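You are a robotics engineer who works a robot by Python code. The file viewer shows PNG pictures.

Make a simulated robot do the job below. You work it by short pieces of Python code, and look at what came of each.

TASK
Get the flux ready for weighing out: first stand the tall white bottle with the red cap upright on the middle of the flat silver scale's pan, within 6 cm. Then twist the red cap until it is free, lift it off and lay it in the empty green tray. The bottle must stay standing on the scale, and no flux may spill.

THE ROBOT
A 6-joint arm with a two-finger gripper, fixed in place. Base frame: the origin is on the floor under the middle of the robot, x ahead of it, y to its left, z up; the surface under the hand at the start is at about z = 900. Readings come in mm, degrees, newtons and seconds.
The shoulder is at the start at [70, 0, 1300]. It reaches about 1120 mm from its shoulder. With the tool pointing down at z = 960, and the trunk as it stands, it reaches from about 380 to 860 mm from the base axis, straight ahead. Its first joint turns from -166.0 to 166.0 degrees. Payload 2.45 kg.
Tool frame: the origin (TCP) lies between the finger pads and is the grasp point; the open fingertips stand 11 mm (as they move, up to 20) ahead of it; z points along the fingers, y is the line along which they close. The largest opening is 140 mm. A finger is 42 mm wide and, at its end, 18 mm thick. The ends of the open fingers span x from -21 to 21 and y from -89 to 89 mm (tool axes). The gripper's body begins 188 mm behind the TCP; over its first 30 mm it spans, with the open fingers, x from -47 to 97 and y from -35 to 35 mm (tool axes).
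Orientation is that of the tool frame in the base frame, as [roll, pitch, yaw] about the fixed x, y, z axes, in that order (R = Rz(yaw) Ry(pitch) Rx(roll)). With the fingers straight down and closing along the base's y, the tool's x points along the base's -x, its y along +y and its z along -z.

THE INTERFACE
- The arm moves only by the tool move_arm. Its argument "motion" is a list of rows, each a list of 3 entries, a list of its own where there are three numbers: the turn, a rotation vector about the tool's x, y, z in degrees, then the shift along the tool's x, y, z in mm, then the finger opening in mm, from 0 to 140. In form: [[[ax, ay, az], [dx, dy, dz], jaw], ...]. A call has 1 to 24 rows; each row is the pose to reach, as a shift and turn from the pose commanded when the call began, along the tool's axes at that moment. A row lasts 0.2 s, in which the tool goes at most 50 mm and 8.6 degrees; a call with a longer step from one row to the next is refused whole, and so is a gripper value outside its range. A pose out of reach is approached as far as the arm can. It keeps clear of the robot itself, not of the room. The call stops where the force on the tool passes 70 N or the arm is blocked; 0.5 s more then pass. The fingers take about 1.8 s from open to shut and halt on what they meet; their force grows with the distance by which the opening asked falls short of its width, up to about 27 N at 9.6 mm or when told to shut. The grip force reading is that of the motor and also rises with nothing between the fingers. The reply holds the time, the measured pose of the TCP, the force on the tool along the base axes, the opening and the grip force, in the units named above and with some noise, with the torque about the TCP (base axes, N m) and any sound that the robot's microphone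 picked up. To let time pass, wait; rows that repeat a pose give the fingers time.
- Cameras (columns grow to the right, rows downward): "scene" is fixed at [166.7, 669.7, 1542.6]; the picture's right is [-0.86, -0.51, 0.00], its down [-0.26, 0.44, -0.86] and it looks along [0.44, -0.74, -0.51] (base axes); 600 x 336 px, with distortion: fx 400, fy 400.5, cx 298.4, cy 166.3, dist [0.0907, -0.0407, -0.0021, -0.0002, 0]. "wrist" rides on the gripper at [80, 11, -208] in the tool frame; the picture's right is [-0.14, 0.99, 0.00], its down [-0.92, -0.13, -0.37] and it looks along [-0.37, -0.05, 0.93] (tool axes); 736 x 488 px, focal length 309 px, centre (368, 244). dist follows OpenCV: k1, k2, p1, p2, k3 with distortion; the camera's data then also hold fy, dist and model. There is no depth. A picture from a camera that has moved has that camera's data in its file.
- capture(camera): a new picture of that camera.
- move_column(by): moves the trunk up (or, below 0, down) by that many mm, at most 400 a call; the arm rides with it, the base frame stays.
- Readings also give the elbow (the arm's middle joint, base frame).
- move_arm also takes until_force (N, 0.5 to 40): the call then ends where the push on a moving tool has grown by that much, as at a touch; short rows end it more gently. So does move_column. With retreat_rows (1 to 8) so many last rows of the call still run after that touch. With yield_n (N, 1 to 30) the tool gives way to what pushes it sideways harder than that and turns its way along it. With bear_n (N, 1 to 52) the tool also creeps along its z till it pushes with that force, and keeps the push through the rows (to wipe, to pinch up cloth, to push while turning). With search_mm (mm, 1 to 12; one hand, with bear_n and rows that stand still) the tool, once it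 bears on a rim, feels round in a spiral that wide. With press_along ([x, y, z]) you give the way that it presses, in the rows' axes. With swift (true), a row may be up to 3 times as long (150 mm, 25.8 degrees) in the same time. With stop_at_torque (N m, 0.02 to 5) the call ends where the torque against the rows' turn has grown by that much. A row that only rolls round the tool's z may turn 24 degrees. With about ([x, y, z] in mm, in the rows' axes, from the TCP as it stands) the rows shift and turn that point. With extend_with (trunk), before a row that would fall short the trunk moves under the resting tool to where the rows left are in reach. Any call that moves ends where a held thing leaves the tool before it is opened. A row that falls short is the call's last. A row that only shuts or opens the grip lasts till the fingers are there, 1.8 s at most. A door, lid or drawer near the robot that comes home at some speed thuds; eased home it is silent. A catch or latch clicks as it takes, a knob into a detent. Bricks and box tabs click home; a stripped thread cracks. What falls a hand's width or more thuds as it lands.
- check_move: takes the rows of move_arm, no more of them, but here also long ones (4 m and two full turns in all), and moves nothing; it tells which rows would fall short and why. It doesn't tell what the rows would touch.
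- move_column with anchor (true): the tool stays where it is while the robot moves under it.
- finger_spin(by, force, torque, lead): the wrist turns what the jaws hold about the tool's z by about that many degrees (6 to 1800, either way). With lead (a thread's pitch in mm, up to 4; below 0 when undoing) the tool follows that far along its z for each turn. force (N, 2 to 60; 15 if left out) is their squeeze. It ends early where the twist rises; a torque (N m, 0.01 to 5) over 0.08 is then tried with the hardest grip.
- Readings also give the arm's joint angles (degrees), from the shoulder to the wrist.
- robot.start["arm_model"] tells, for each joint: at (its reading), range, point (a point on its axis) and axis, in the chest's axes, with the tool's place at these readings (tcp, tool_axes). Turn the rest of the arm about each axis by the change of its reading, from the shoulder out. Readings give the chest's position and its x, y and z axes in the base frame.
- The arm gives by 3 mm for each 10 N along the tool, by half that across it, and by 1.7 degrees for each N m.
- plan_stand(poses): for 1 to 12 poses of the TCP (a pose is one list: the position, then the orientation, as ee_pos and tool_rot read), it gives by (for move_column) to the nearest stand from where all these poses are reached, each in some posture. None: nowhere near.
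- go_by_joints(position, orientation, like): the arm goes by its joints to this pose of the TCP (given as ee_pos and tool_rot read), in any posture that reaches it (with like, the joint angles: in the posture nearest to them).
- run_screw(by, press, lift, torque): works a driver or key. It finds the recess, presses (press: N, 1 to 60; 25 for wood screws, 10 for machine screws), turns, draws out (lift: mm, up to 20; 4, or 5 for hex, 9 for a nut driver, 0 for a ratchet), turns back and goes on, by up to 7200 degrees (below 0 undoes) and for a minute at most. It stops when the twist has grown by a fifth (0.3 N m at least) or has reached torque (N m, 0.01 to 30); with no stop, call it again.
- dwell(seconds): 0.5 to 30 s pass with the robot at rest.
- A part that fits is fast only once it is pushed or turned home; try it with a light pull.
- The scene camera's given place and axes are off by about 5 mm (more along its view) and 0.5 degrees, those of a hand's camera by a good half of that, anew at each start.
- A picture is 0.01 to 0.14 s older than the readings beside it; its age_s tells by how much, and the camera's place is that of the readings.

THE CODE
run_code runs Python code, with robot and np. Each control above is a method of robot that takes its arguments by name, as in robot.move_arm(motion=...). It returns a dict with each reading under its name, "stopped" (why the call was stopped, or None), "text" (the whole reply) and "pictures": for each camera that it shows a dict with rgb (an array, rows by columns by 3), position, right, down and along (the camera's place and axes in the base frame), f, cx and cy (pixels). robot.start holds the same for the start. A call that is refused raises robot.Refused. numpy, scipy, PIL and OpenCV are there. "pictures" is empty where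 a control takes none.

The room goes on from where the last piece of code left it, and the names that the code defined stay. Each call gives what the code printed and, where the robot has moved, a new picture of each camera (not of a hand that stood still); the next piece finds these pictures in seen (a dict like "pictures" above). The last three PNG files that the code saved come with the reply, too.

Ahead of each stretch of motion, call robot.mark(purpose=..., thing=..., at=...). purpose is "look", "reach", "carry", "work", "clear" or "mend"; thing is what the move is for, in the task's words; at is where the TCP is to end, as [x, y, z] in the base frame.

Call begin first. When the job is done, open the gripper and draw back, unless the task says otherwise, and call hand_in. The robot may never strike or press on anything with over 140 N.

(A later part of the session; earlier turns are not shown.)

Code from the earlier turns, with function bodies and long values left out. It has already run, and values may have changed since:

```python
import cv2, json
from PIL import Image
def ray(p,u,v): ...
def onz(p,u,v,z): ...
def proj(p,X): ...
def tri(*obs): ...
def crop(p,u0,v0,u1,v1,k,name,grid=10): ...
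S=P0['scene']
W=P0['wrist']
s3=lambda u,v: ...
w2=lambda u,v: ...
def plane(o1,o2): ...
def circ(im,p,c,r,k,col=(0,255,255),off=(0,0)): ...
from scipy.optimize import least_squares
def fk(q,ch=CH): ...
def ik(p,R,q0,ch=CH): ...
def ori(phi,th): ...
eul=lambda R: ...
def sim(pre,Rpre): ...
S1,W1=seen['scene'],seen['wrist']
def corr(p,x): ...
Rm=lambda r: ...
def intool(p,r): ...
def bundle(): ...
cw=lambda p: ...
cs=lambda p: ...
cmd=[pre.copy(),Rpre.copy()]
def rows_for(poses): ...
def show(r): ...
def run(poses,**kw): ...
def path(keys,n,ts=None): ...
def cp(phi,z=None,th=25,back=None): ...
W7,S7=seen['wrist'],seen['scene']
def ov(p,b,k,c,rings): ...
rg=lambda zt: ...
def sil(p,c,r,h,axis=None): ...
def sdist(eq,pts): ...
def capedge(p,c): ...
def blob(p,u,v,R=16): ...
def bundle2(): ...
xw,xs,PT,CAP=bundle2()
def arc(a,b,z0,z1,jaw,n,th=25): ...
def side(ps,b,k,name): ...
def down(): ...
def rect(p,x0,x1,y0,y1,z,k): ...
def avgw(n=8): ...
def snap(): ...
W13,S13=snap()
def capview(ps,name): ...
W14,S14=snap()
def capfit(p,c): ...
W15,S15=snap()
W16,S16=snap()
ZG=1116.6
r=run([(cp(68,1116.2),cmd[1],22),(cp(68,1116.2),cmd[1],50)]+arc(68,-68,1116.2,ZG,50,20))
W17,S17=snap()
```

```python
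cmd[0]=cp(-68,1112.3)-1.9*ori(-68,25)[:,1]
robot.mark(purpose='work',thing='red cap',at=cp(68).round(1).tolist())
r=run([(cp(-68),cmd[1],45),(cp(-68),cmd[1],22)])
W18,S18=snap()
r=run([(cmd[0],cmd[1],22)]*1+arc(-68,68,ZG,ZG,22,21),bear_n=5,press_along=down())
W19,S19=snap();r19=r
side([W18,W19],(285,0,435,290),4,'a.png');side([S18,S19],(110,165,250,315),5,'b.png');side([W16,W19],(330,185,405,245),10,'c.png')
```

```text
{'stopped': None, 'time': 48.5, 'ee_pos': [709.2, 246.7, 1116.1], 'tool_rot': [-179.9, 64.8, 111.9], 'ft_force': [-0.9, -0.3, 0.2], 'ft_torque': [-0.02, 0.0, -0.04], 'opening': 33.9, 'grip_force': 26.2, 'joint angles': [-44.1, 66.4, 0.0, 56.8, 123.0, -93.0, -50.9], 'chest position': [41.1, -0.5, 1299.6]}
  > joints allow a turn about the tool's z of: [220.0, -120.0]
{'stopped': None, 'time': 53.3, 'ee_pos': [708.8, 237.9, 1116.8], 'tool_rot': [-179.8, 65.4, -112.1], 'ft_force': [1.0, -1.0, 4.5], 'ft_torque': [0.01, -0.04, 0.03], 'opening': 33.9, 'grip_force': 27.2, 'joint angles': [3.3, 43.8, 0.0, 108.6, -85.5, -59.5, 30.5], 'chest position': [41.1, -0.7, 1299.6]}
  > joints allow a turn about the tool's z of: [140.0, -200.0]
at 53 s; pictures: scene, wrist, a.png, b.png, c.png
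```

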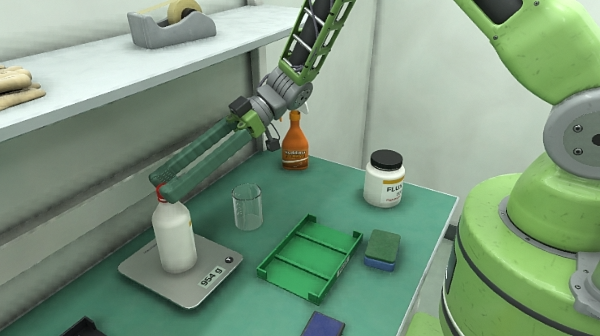

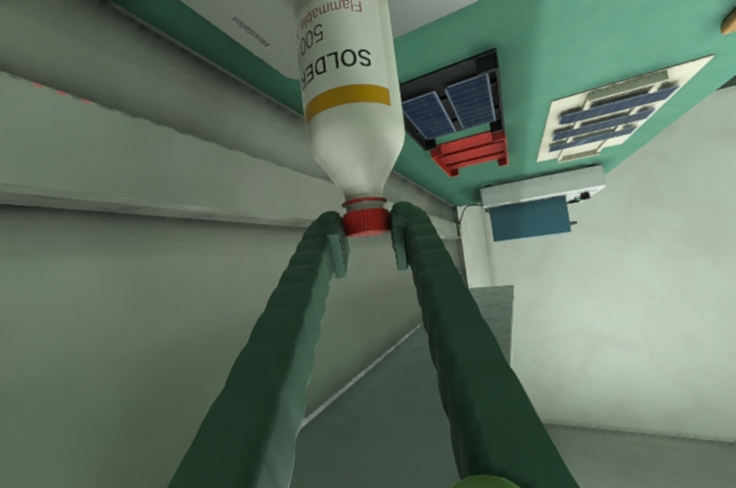

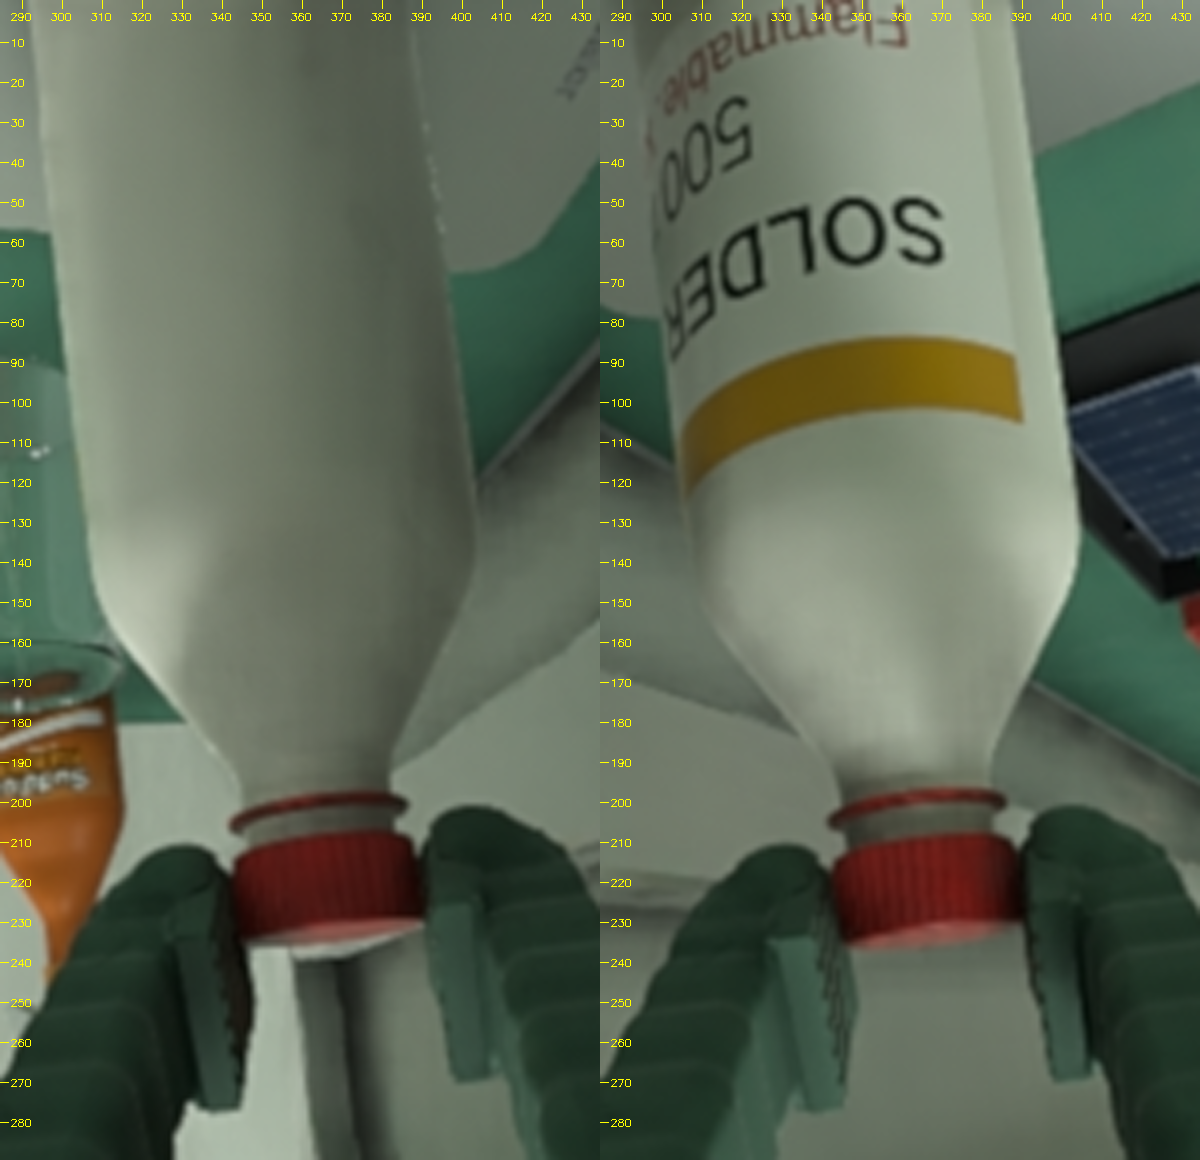

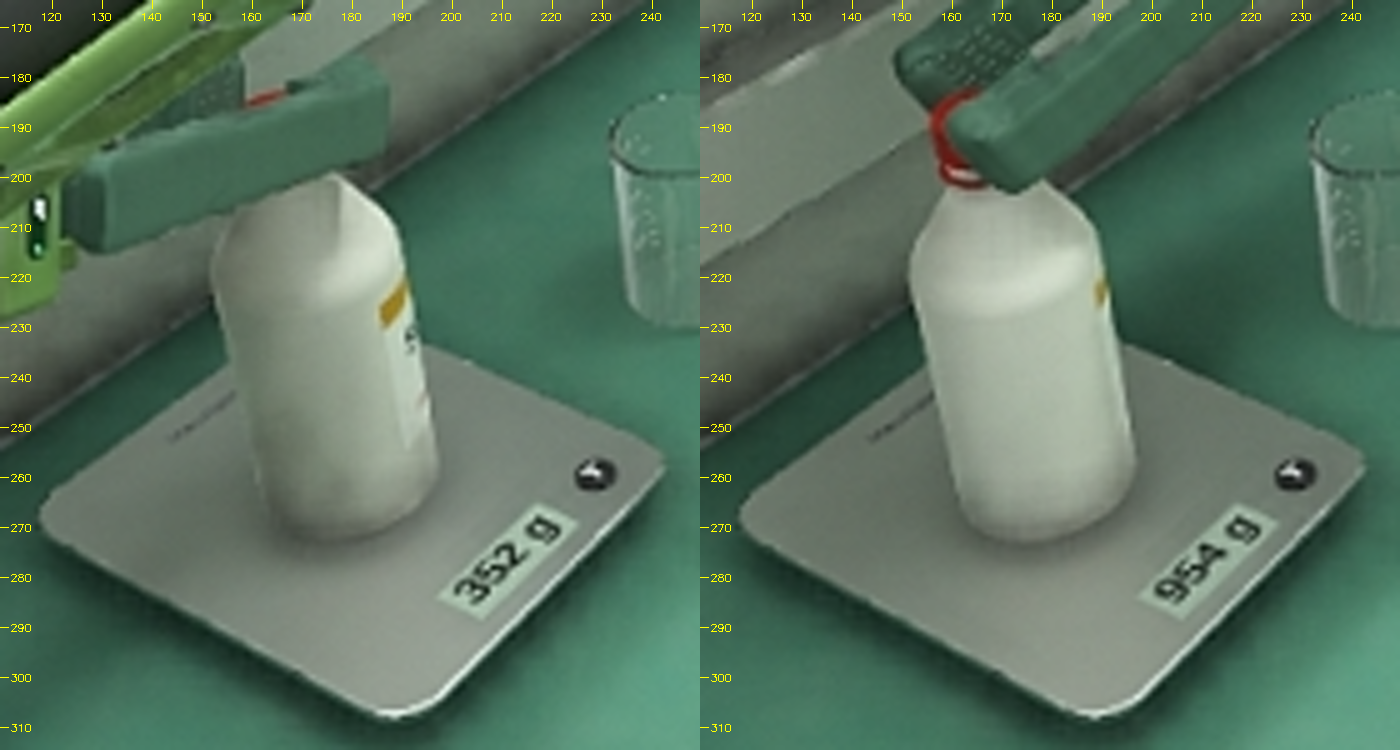

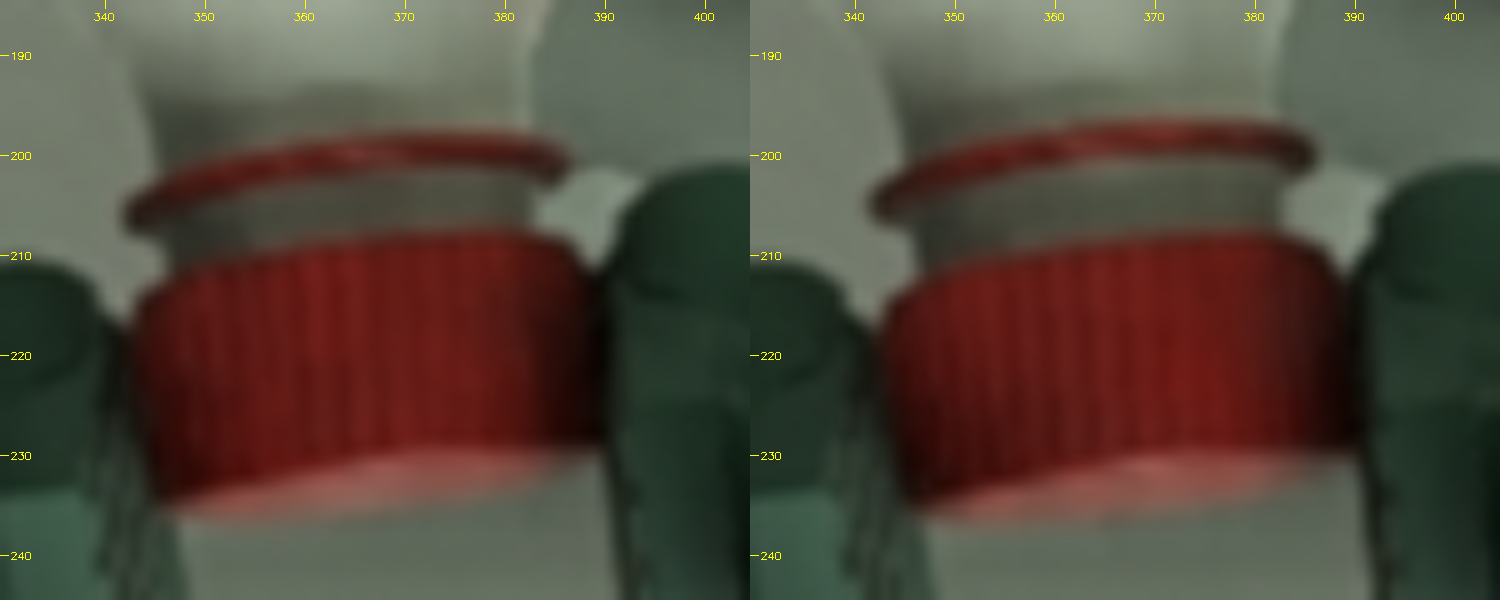

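```python
cmd[0]=cp(68,1117.3-3.3)
robot.mark(purpose='work',thing='red cap',at=cp(68,1118.6).round(1).tolist())
r=run([(cp(68,z),cmd[1],22) for z in(1116,1117.6,1118.6)])
W20,S20=snap();r20=r
side([S19,S20],(110,165,250,315),5,'b.png');side([W19,W20],(330,185,405,245),10,'c.png')
```

```text
{'stopped': None, 'time': 54.3, 'ee_pos': [708.1, 239.9, 1119.8], 'tool_rot': [-179.8, 65.3, -112.1], 'ft_force': [-0.3, 0.8, -0.2], 'ft_torque': [0.0, 0.02, 0.0], 'opening': 33.9, 'grip_force': 27.0, 'joint angles': [3.2, 43.4, 0.0, 108.7, -85.7, -59.4, 30.8], 'chest position': [41.2, -0.5, 1299.6]}
  > joints allow a turn about the tool's z of: [140.0, -200.0]
at 54 s; pictures: scene, wrist, b.png, c.png
```

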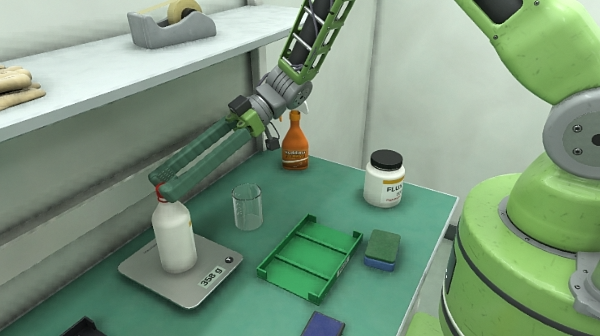

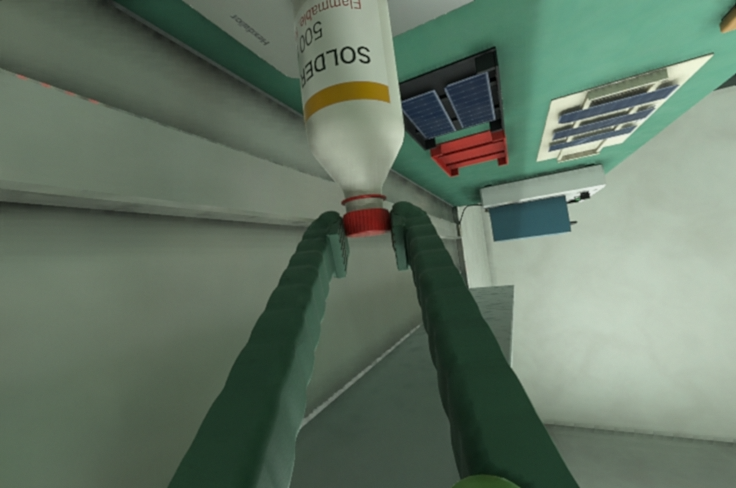

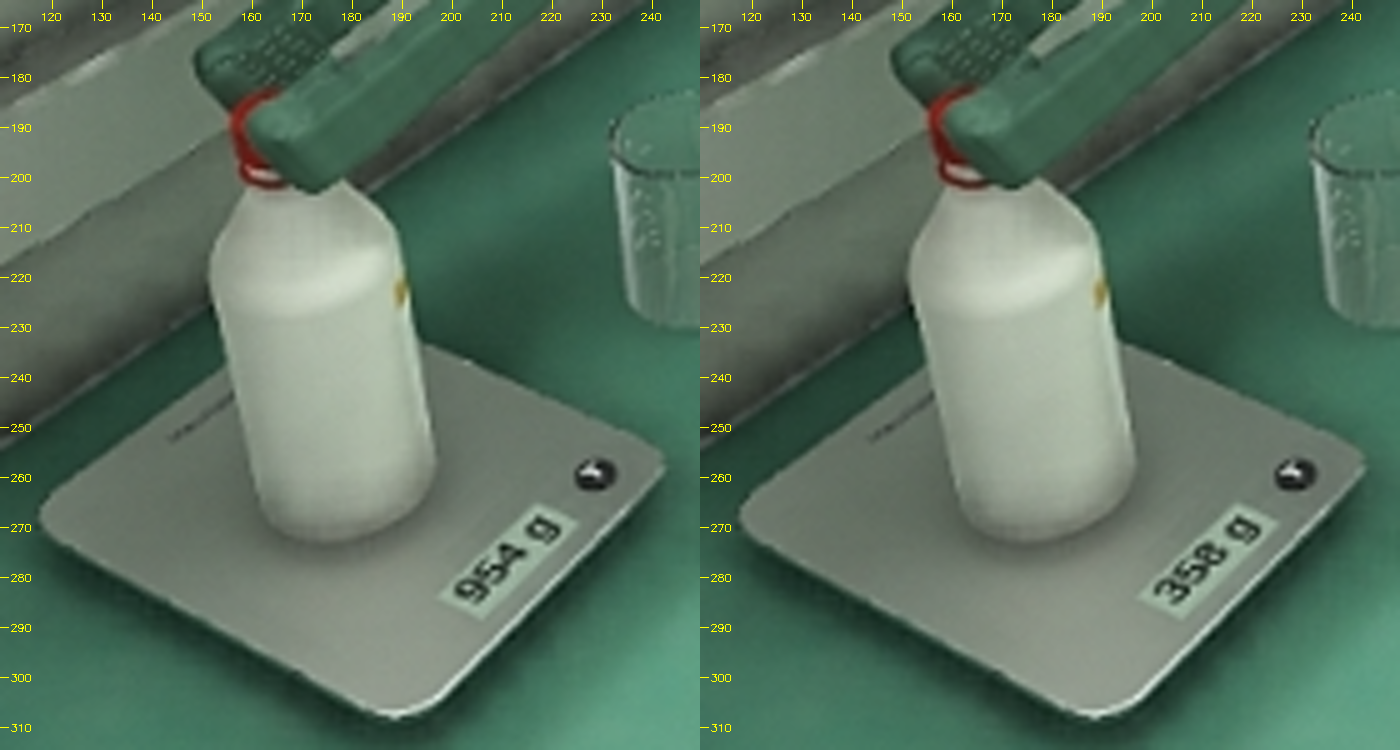

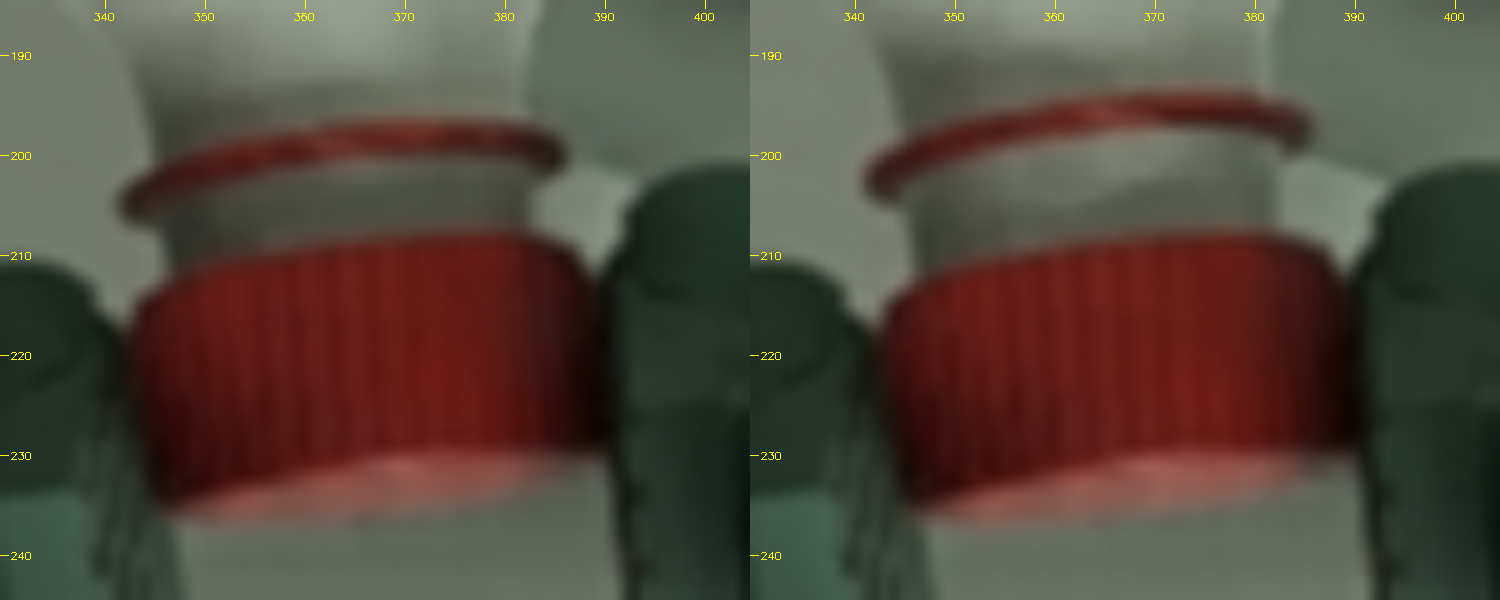

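```python
cmd[0]=cp(68,1119.4)
robot.mark(purpose='carry',thing='red cap',at=cp(68,1140).round(1).tolist())
r=run([(cp(68,z),cmd[1],22) for z in(1122,1126,1131,1136,1140)],until_force=2.8)
W21,S21=snap();r21=r
side([W20,W21],(310,130,425,260),6,'c.png')
print('jar',tri((cw(W),26,132),(cw(W1),60,187),(cs(S),386.3,156),(cw(W7),144.5,238.5)))
print('spray',tri((cw(W),90,345),(cw(W1),326,277),(cs(S),294.5,116)))
for uv in[(253,93),(275,183),(310.5,84),(327,176)]:print('rib',onz(cw(W),*uv,911).round(1))
print('floor',tri((cw(W),219.3,113),(cw(W7),87,128.8),(cs(S),352.8,236.5)))
tr=path([[*cmd[0],68,25,22],[672,213,1147,71,25,22],[575,145,1090,88,25,22],[497,86,1005,106,25,22],[480,73,945,110,25,22]],18)
q=np.array(r['joint angles'])
for p,R,j in tr:
    q,e=ik(p,R,q);pts=fk(q)[2];w,f=pts[5],pts[4]
    seg=w+np.linspace(0,1,30)[:,None]*(f-w)
    print(p.round(),q.round(),'wrist',w.round(),'cam',(p+R@[80,11,-208]).round(),'shelf',np.hypot(seg[:,0]-663,seg[:,2]-1327).min().round())
print(robot.check_move(motion=rows_for(tr))['text'])
```

```text
{'stopped': None, 'time': 55.7, 'ee_pos': [709.0, 239.9, 1139.9], 'tool_rot': [-179.8, 65.3, -112.1], 'ft_force': [-0.2, 0.4, 0.2], 'ft_torque': [0.02, -0.02, -0.01], 'opening': 33.9, 'grip_force': 26.8, 'joint angles': [3.2, 41.0, 0.0, 109.0, -86.9, -59.2, 33.2], 'chest position': [41.1, -0.5, 1299.6]}
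  > joints allow a turn about the tool's z of: [140.0, -200.0]
jar (array([ 428. , -228.6, 1032. ]), [0.7, 3.5, 3.2, 1.2])
spray (array([ 724.6, -258.7, 1067.8]), [0.8, 0.8, 1.1])
rib [407.9  24.6 911. ]
rib [547.8  24.5 911. ]
rib [407.7 115.2 911. ]
rib [548.1 114.8 911. ]
floor (array([428.4, -38.9, 905.4]), [0.7, 1.3, 0.6])
[ 706.  237. 1141.] [  3.  41.   0. 109. -87. -59.  33.] wrist [ 598.  -32. 1276.] cam [ 613.   35. 1156.] shelf 82.0
[ 699.  232. 1143.] [  4.  40.   0. 110. -88. -60.  33.] wrist [ 593.  -38. 1278.] cam [ 608.   29. 1158.] shelf 85.0
[ 688.  225. 1146.] [  5.  39.   0. 111. -90. -61.  33.] wrist [ 586.  -47. 1281.] cam [ 600.   20. 1161.] shelf 89.0
[ 674.  214. 1147.] [  7.  39.   0. 113. -92. -62.  32.] wrist [ 578.  -60. 1282.] cam [ 590.    8. 1162.] shelf 96.0
[ 656.  202. 1145.] [  8.  39.   0. 113. -95. -64.  31.] wrist [ 571.  -76. 1280.] cam [ 580.   -8. 1160.] shelf 103.0
[ 636.  188. 1136.] [ 11.  39.   0. 114. -99. -66.  29.] wrist [ 566.  -94. 1271.] cam [ 572.  -26. 1151.] shelf 112.0
[ 614.  172. 1121.] [  13.   41.    0.  113. -104.  -69.   27.] wrist [ 564. -113. 1257.] cam [ 565.  -45. 1137.] shelf 119.0
[ 591.  157. 1103.] [  15.   44.    0.  112. -109.  -71.   25.] wrist [ 564. -132. 1239.] cam [ 560.  -64. 1119.] shelf 126.0
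[ 569.  141. 1086.] [  17.   46.    0.  111. -114.  -73.   23.] wrist [ 565. -149. 1221.] cam [ 555.  -81. 1101.] shelf 131.0
[ 547.  124. 1067.] [  18.   49.    0.  109. -120.  -75.   21.] wrist [ 568. -165. 1202.] cam [ 552.  -98. 1083.] shelf 134.0
[ 527.  109. 1047.] [  19.   52.    0.  106. -125.  -76.   20.] wrist [ 571. -178. 1183.] cam [ 550. -113. 1063.] shelf 137.0
[ 510.   96. 1027.] [  20.   55.    0.  104. -129.  -77.   18.] wrist [ 575. -187. 1162.] cam [ 549. -123. 1042.] shelf 139.0
[ 498.   87. 1007.] [  21.   58.    0.  103. -132.  -78.   16.] wrist [ 577. -192. 1142.] cam [ 548. -130. 1022.] shelf 141.0
[490.  81. 988.] [  21.   60.    0.  101. -133.  -78.   15.] wrist [ 578. -196. 1123.] cam [ 547. -134. 1003.] shelf 144.0
[485.  77. 970.] [  21.   62.    0.  100. -135.  -77.   14.] wrist [ 578. -198. 1105.] cam [ 546. -137.  986.] shelf 146.0
[482.  75. 956.] [  21.   64.    0.   98. -135.  -77.   14.] wrist [ 579. -199. 1092.] cam [ 546. -139.  972.] shelf 147.0
[480.  73. 948.] [  21.   65.    0.   98. -136.  -77.   13.] wrist [ 579. -199. 1083.] cam [ 546. -139.  963.] shelf 148.0
[480.  73. 945.] [  21.   66.    0.   97. -136.  -77.   13.] wrist [ 579. -200. 1080.] cam [ 546. -140.  960.] shelf 148.0
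every row is in reach
at 56 s; pictures: scene, wrist, c.png
```

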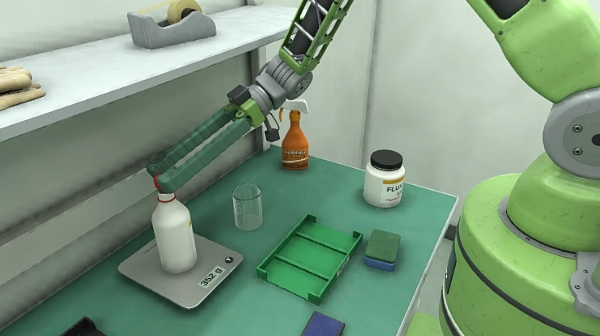

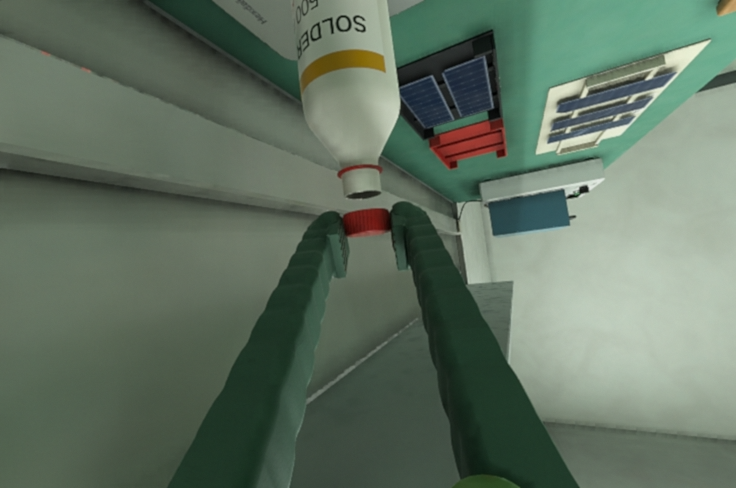

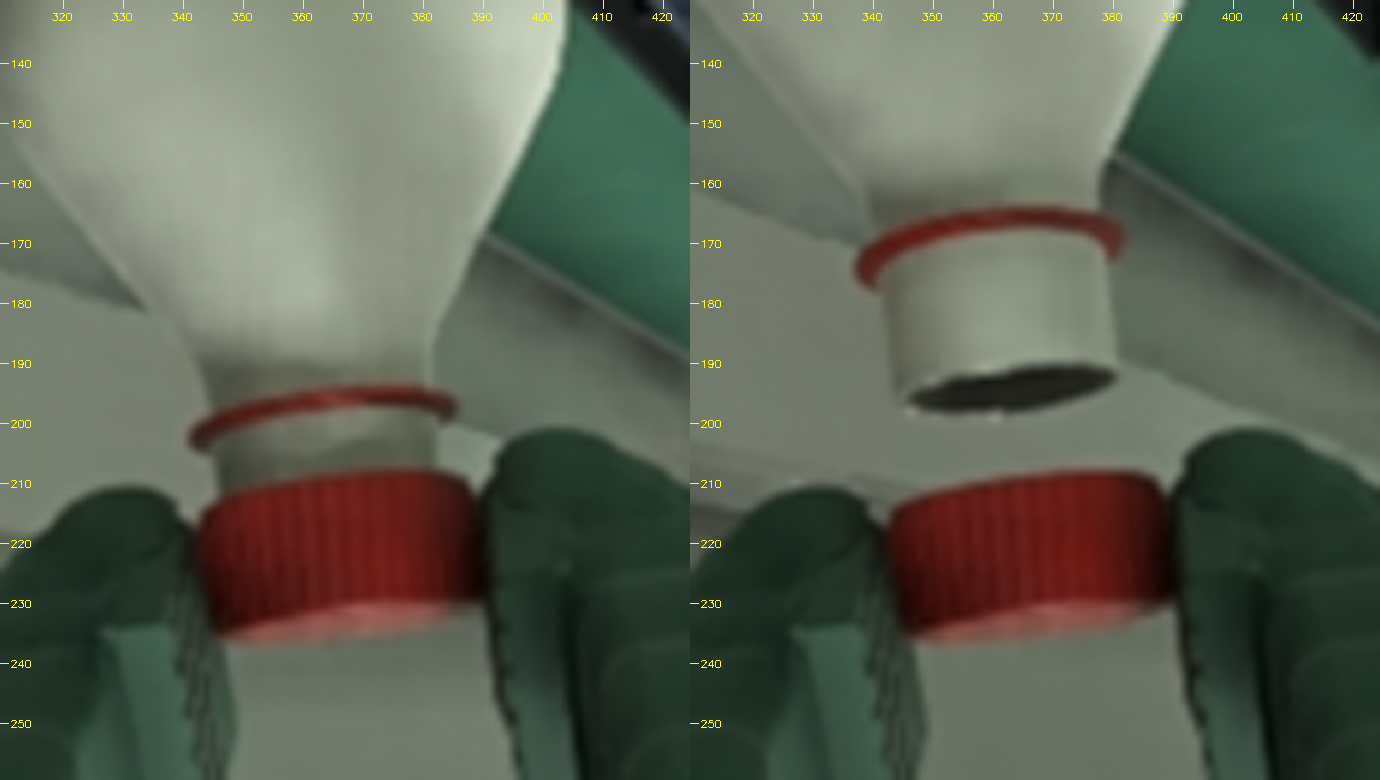

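```python
tr=path([[*cmd[0],68,25,22],[701,228,1152,68.5,25,22],[668,202,1150,72,25,22],[575,142,1090,88,25,22],[497,86,1005,106,25,22],[480,73,945,110,25,22]],18)
robot.mark(purpose='carry',thing='red cap',at=[480,73,927])
r=run(tr)
W22,S22=snap();r22=r
crop(S22,245,160,385,310,7,'a.png');
```

```text
{'stopped': None, 'time': 59.8, 'ee_pos': [482.6, 71.8, 946.1], 'tool_rot': [-180.0, 64.7, -70.0], 'ft_force': [-0.4, 0.1, 0.5], 'ft_torque': [-0.01, -0.03, 0.01], 'opening': 33.9, 'grip_force': 27.1, 'joint angles': [21.4, 65.4, 0.0, 97.2, -135.8, -76.8, 13.3], 'chest position': [40.9, -0.5, 1299.6]}
  > joints allow a turn about the tool's z of: [160.0, -180.0]
at 60 s; pictures: scene, wrist, a.png
```

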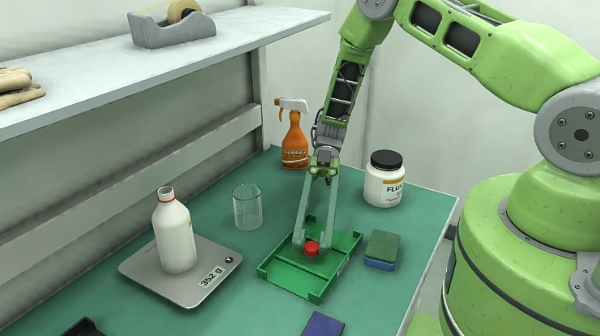

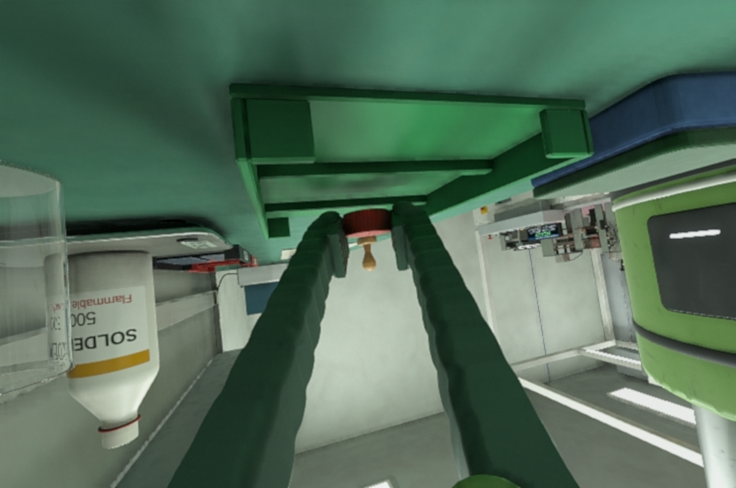

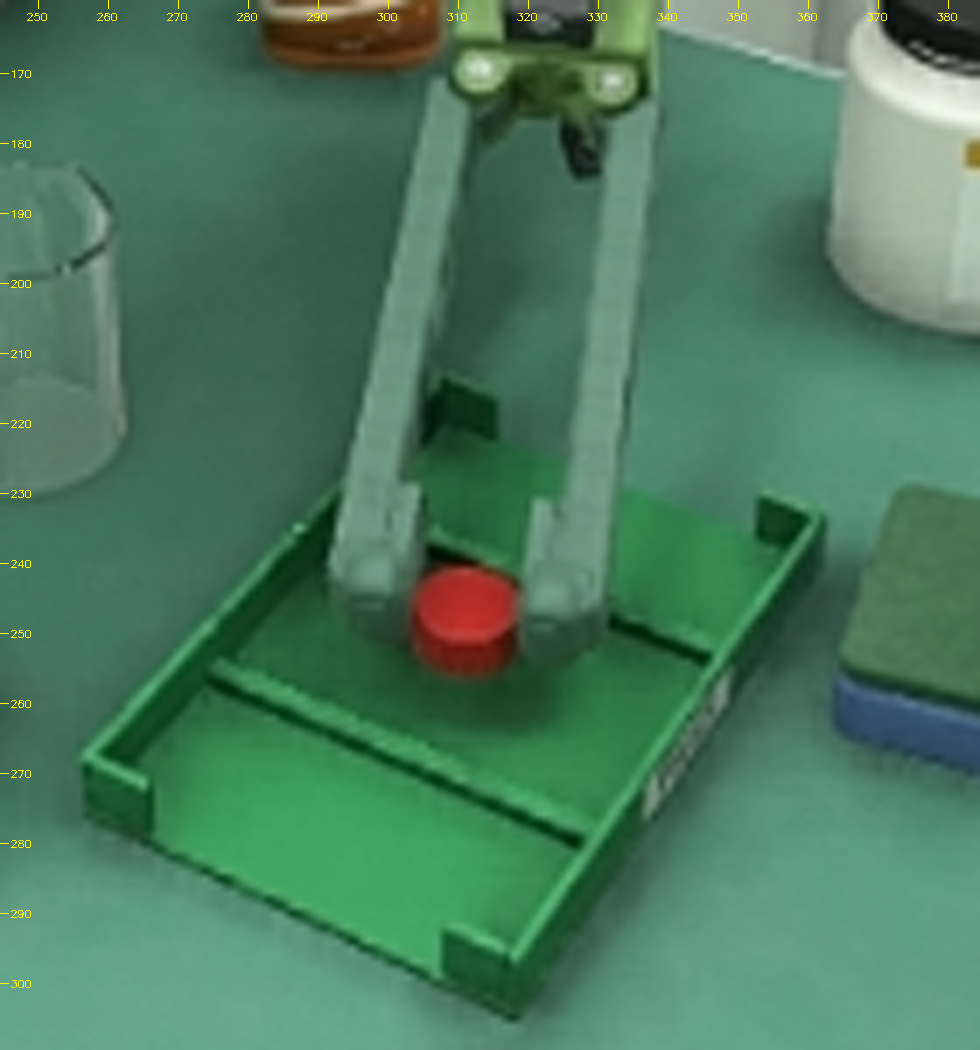

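```python
r=run([(np.array([480,75,z]),cmd[1],22) for z in(941,936,932,929.5,928,926.5,925,923.5,922,920.5)],until_force=2.8)
W23,S23=snap();r23=r
crop(S23,245,160,385,310,7,'a.png');crop(W23,290,160,450,270,7,'b.png');
```

```text
{'stopped': "stopped in row 7: the force on the tool changed by as much as was asked; the commanded pose now lies on the row's line, as far along as the tool got", 'time': 61.6, 'ee_pos': [481.2, 74.9, 928.4], 'tool_rot': [-180.0, 64.8, -70.0], 'ft_force': [-0.2, 0.4, 0.3], 'ft_torque': [-0.01, 0.0, -0.03], 'opening': 33.9, 'grip_force': 26.5, 'joint angles': [21.2, 67.4, 0.0, 96.1, -135.4, -76.1, 12.7], 'chest position': [41.1, -0.5, 1299.6]}
  > joints allow a turn about the tool's z of: [160.0, -180.0]
  > stopped in row 7: the force on the tool changed by as much as was asked; the commanded pose now lies on the row's line, as far along as the tool got
at 62 s; pictures: scene, wrist, a.png, b.png
```

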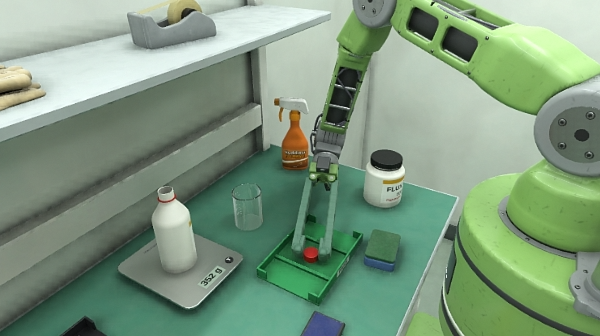

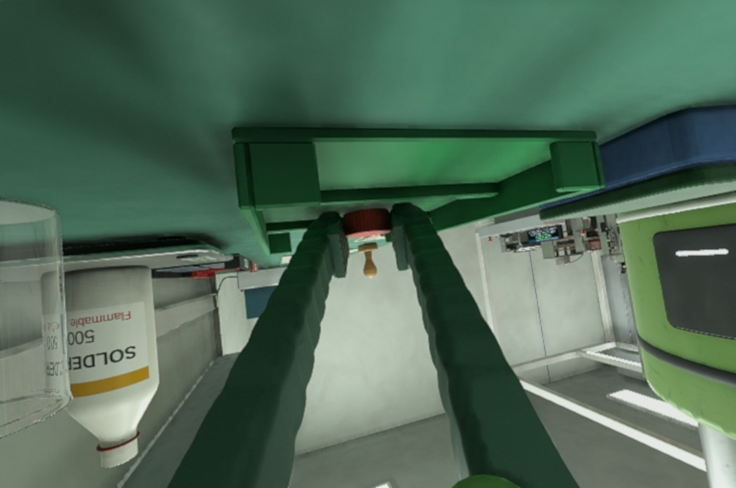

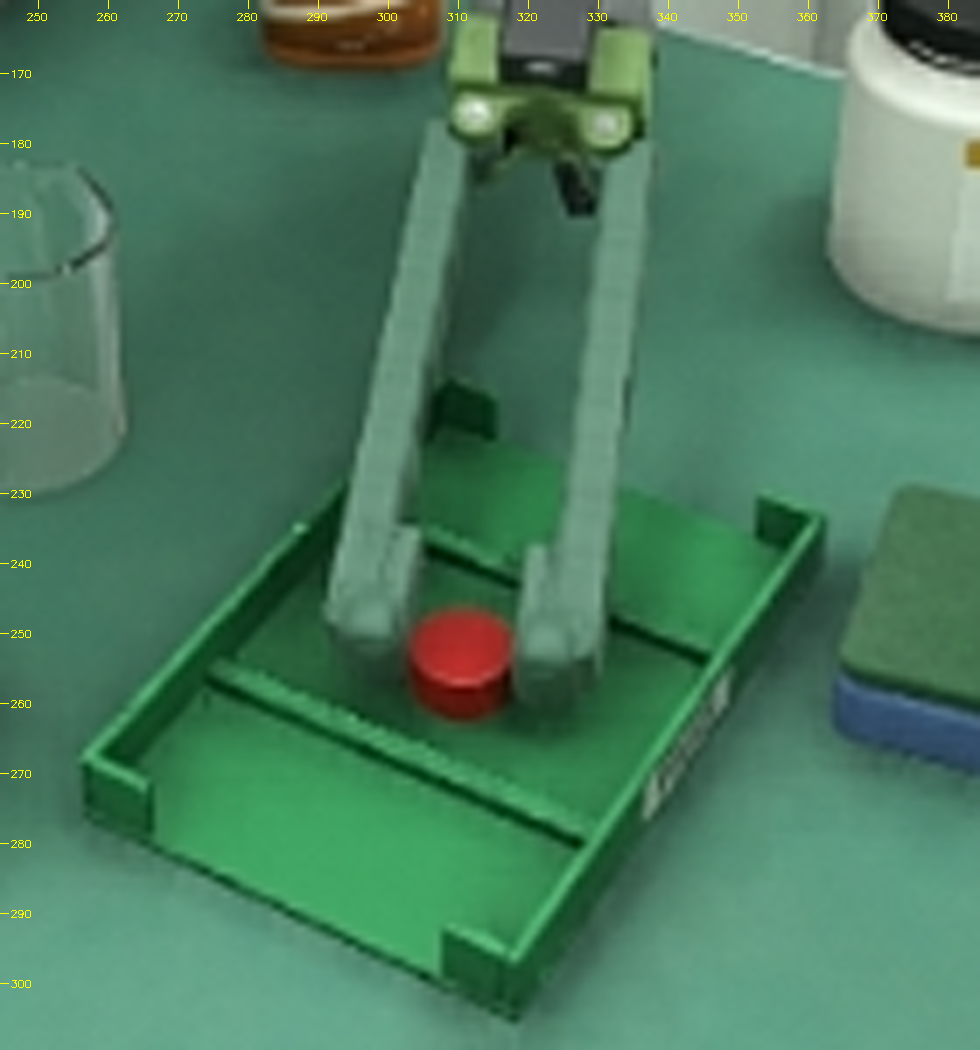

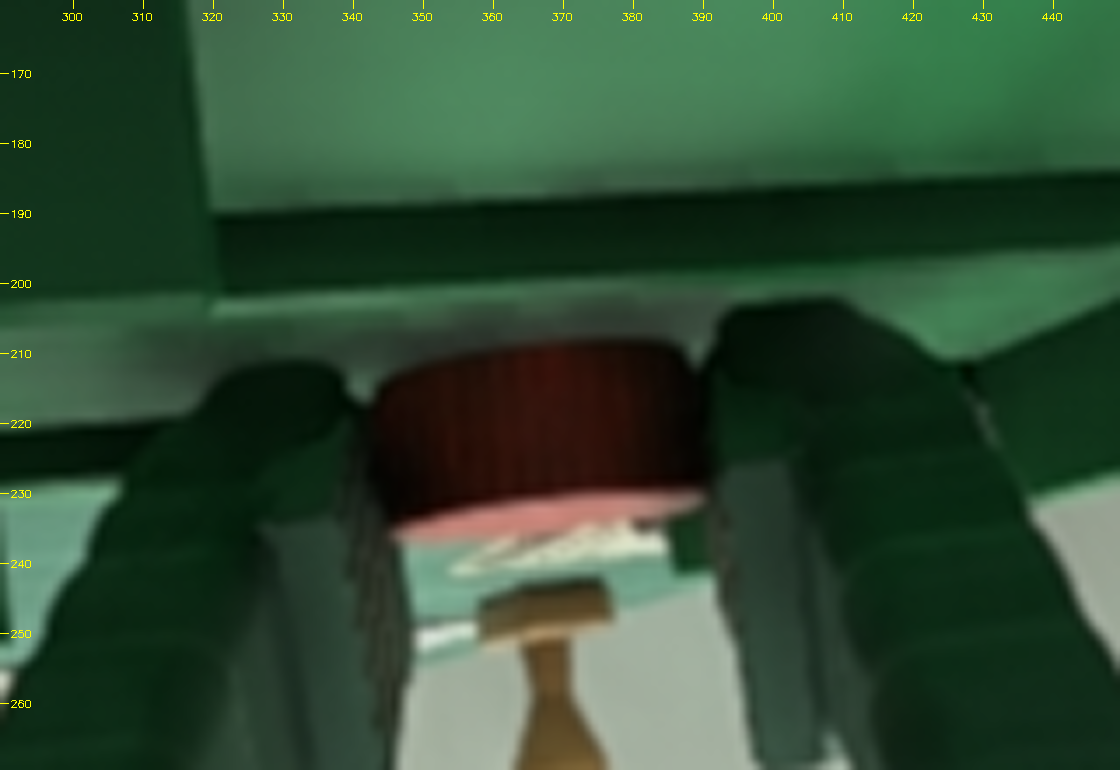

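```python
cmd[:]=[np.array([481,75,928.4]),ori(110,25)]
out=[(np.array([481,75,928.8]),cmd[1],52)]+path([[481,75,928.8,110,25,52],[483,71,975,110,25,56],[495,55,1070,106,25,100]],9)
print(robot.check_move(motion=rows_for(out))['text'])
robot.mark(purpose='clear',thing='red cap',at=[495,55,1070])
out[0]=(cmd[0],cmd[1],52)
r=run(out)
W24,S24=snap()
crop(S24,105,90,415,320,5,'a.png')
Image.fromarray(cv2.resize(np.clip(np.abs(S24['rgb'].astype(int)-S['rgb'])*3,0,255).astype(np.uint8),None,fx=2,fy=2)).save('b.png')
print('mouth',onz(cs(S24),165.5,189,1108))
```

```text
every row is in reach
{'stopped': None, 'time': 64.6, 'ee_pos': [494.9, 55.3, 1070.2], 'tool_rot': [179.9, 64.7, -74.2], 'ft_force': [0.3, -0.6, 0.4], 'ft_torque': [0.0, 0.01, -0.01], 'opening': 99.1, 'grip_force': 0.1, 'joint angles': [23.9, 50.5, 0.0, 103.4, -135.7, -82.6, 19.9], 'chest position': [40.9, -0.5, 1299.6]}
  > joints allow a turn about the tool's z of: [150.0, -190.0]
mouth [ 708.93  245.   1108.  ]
at 65 s; pictures: scene, wrist, a.png, b.png
```

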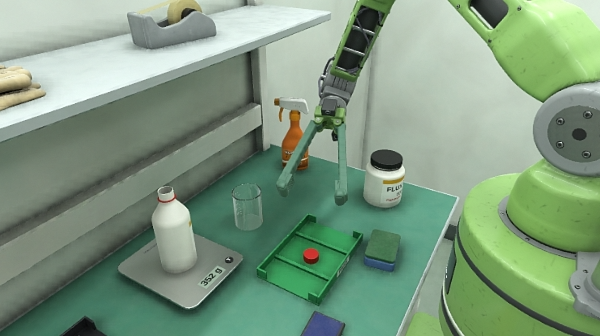

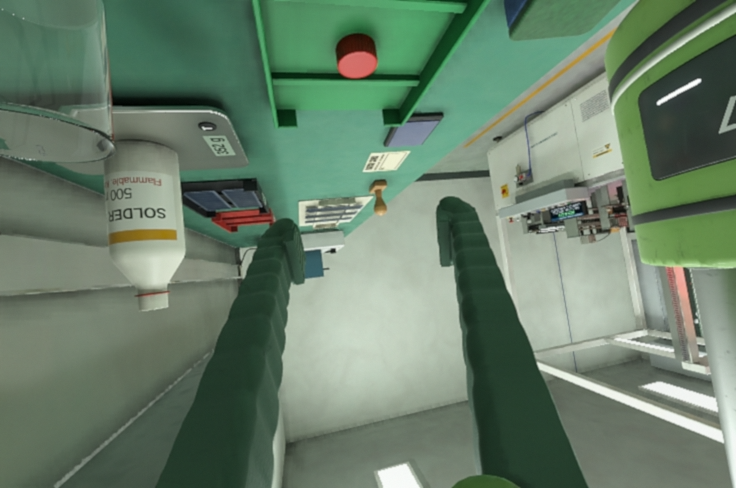

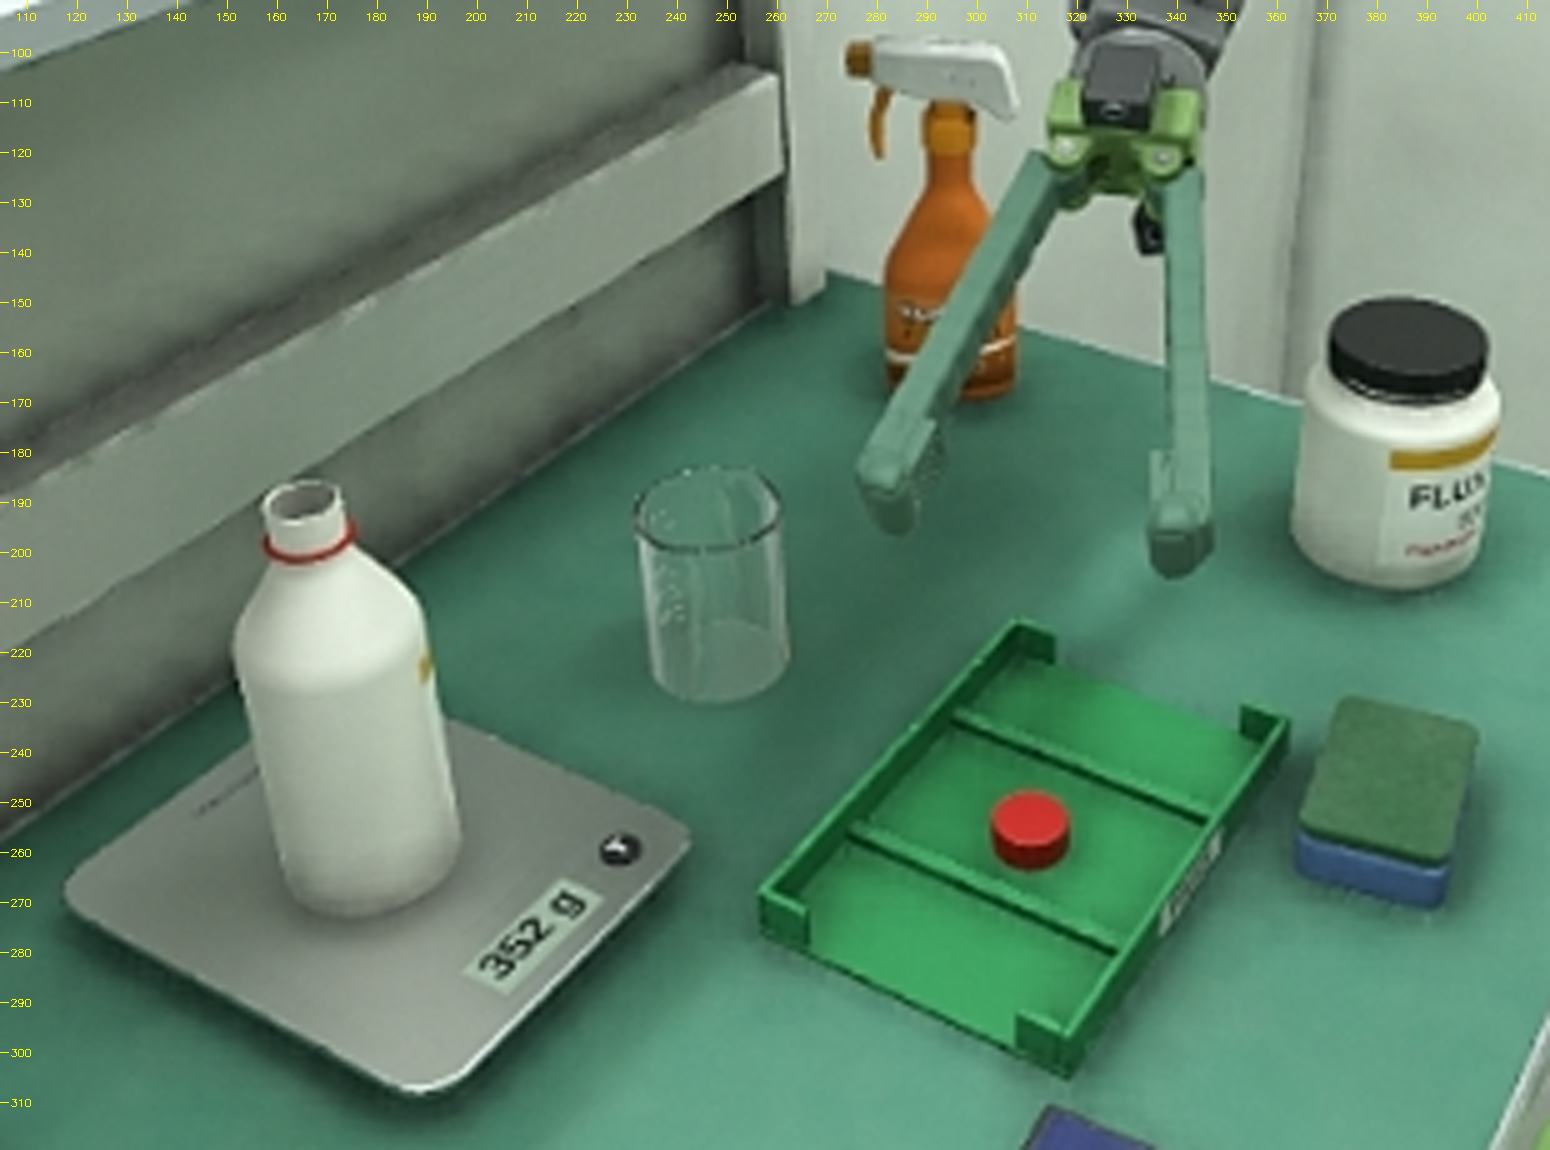

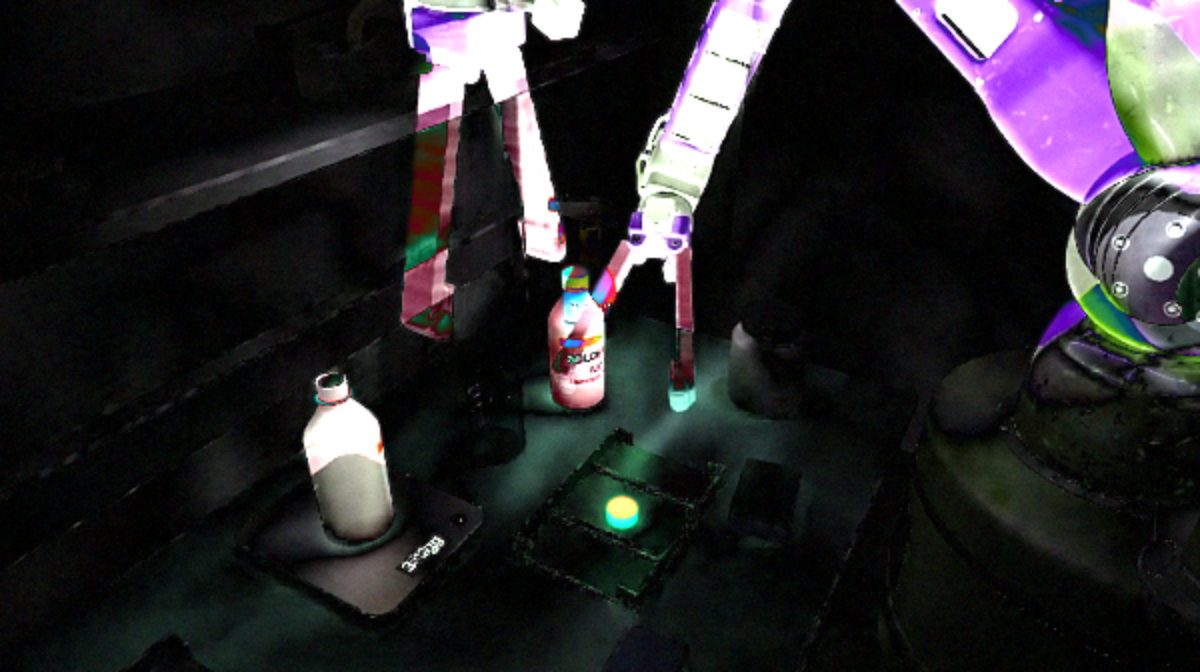

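Request:
hand_in()

```text
Handed in.
```

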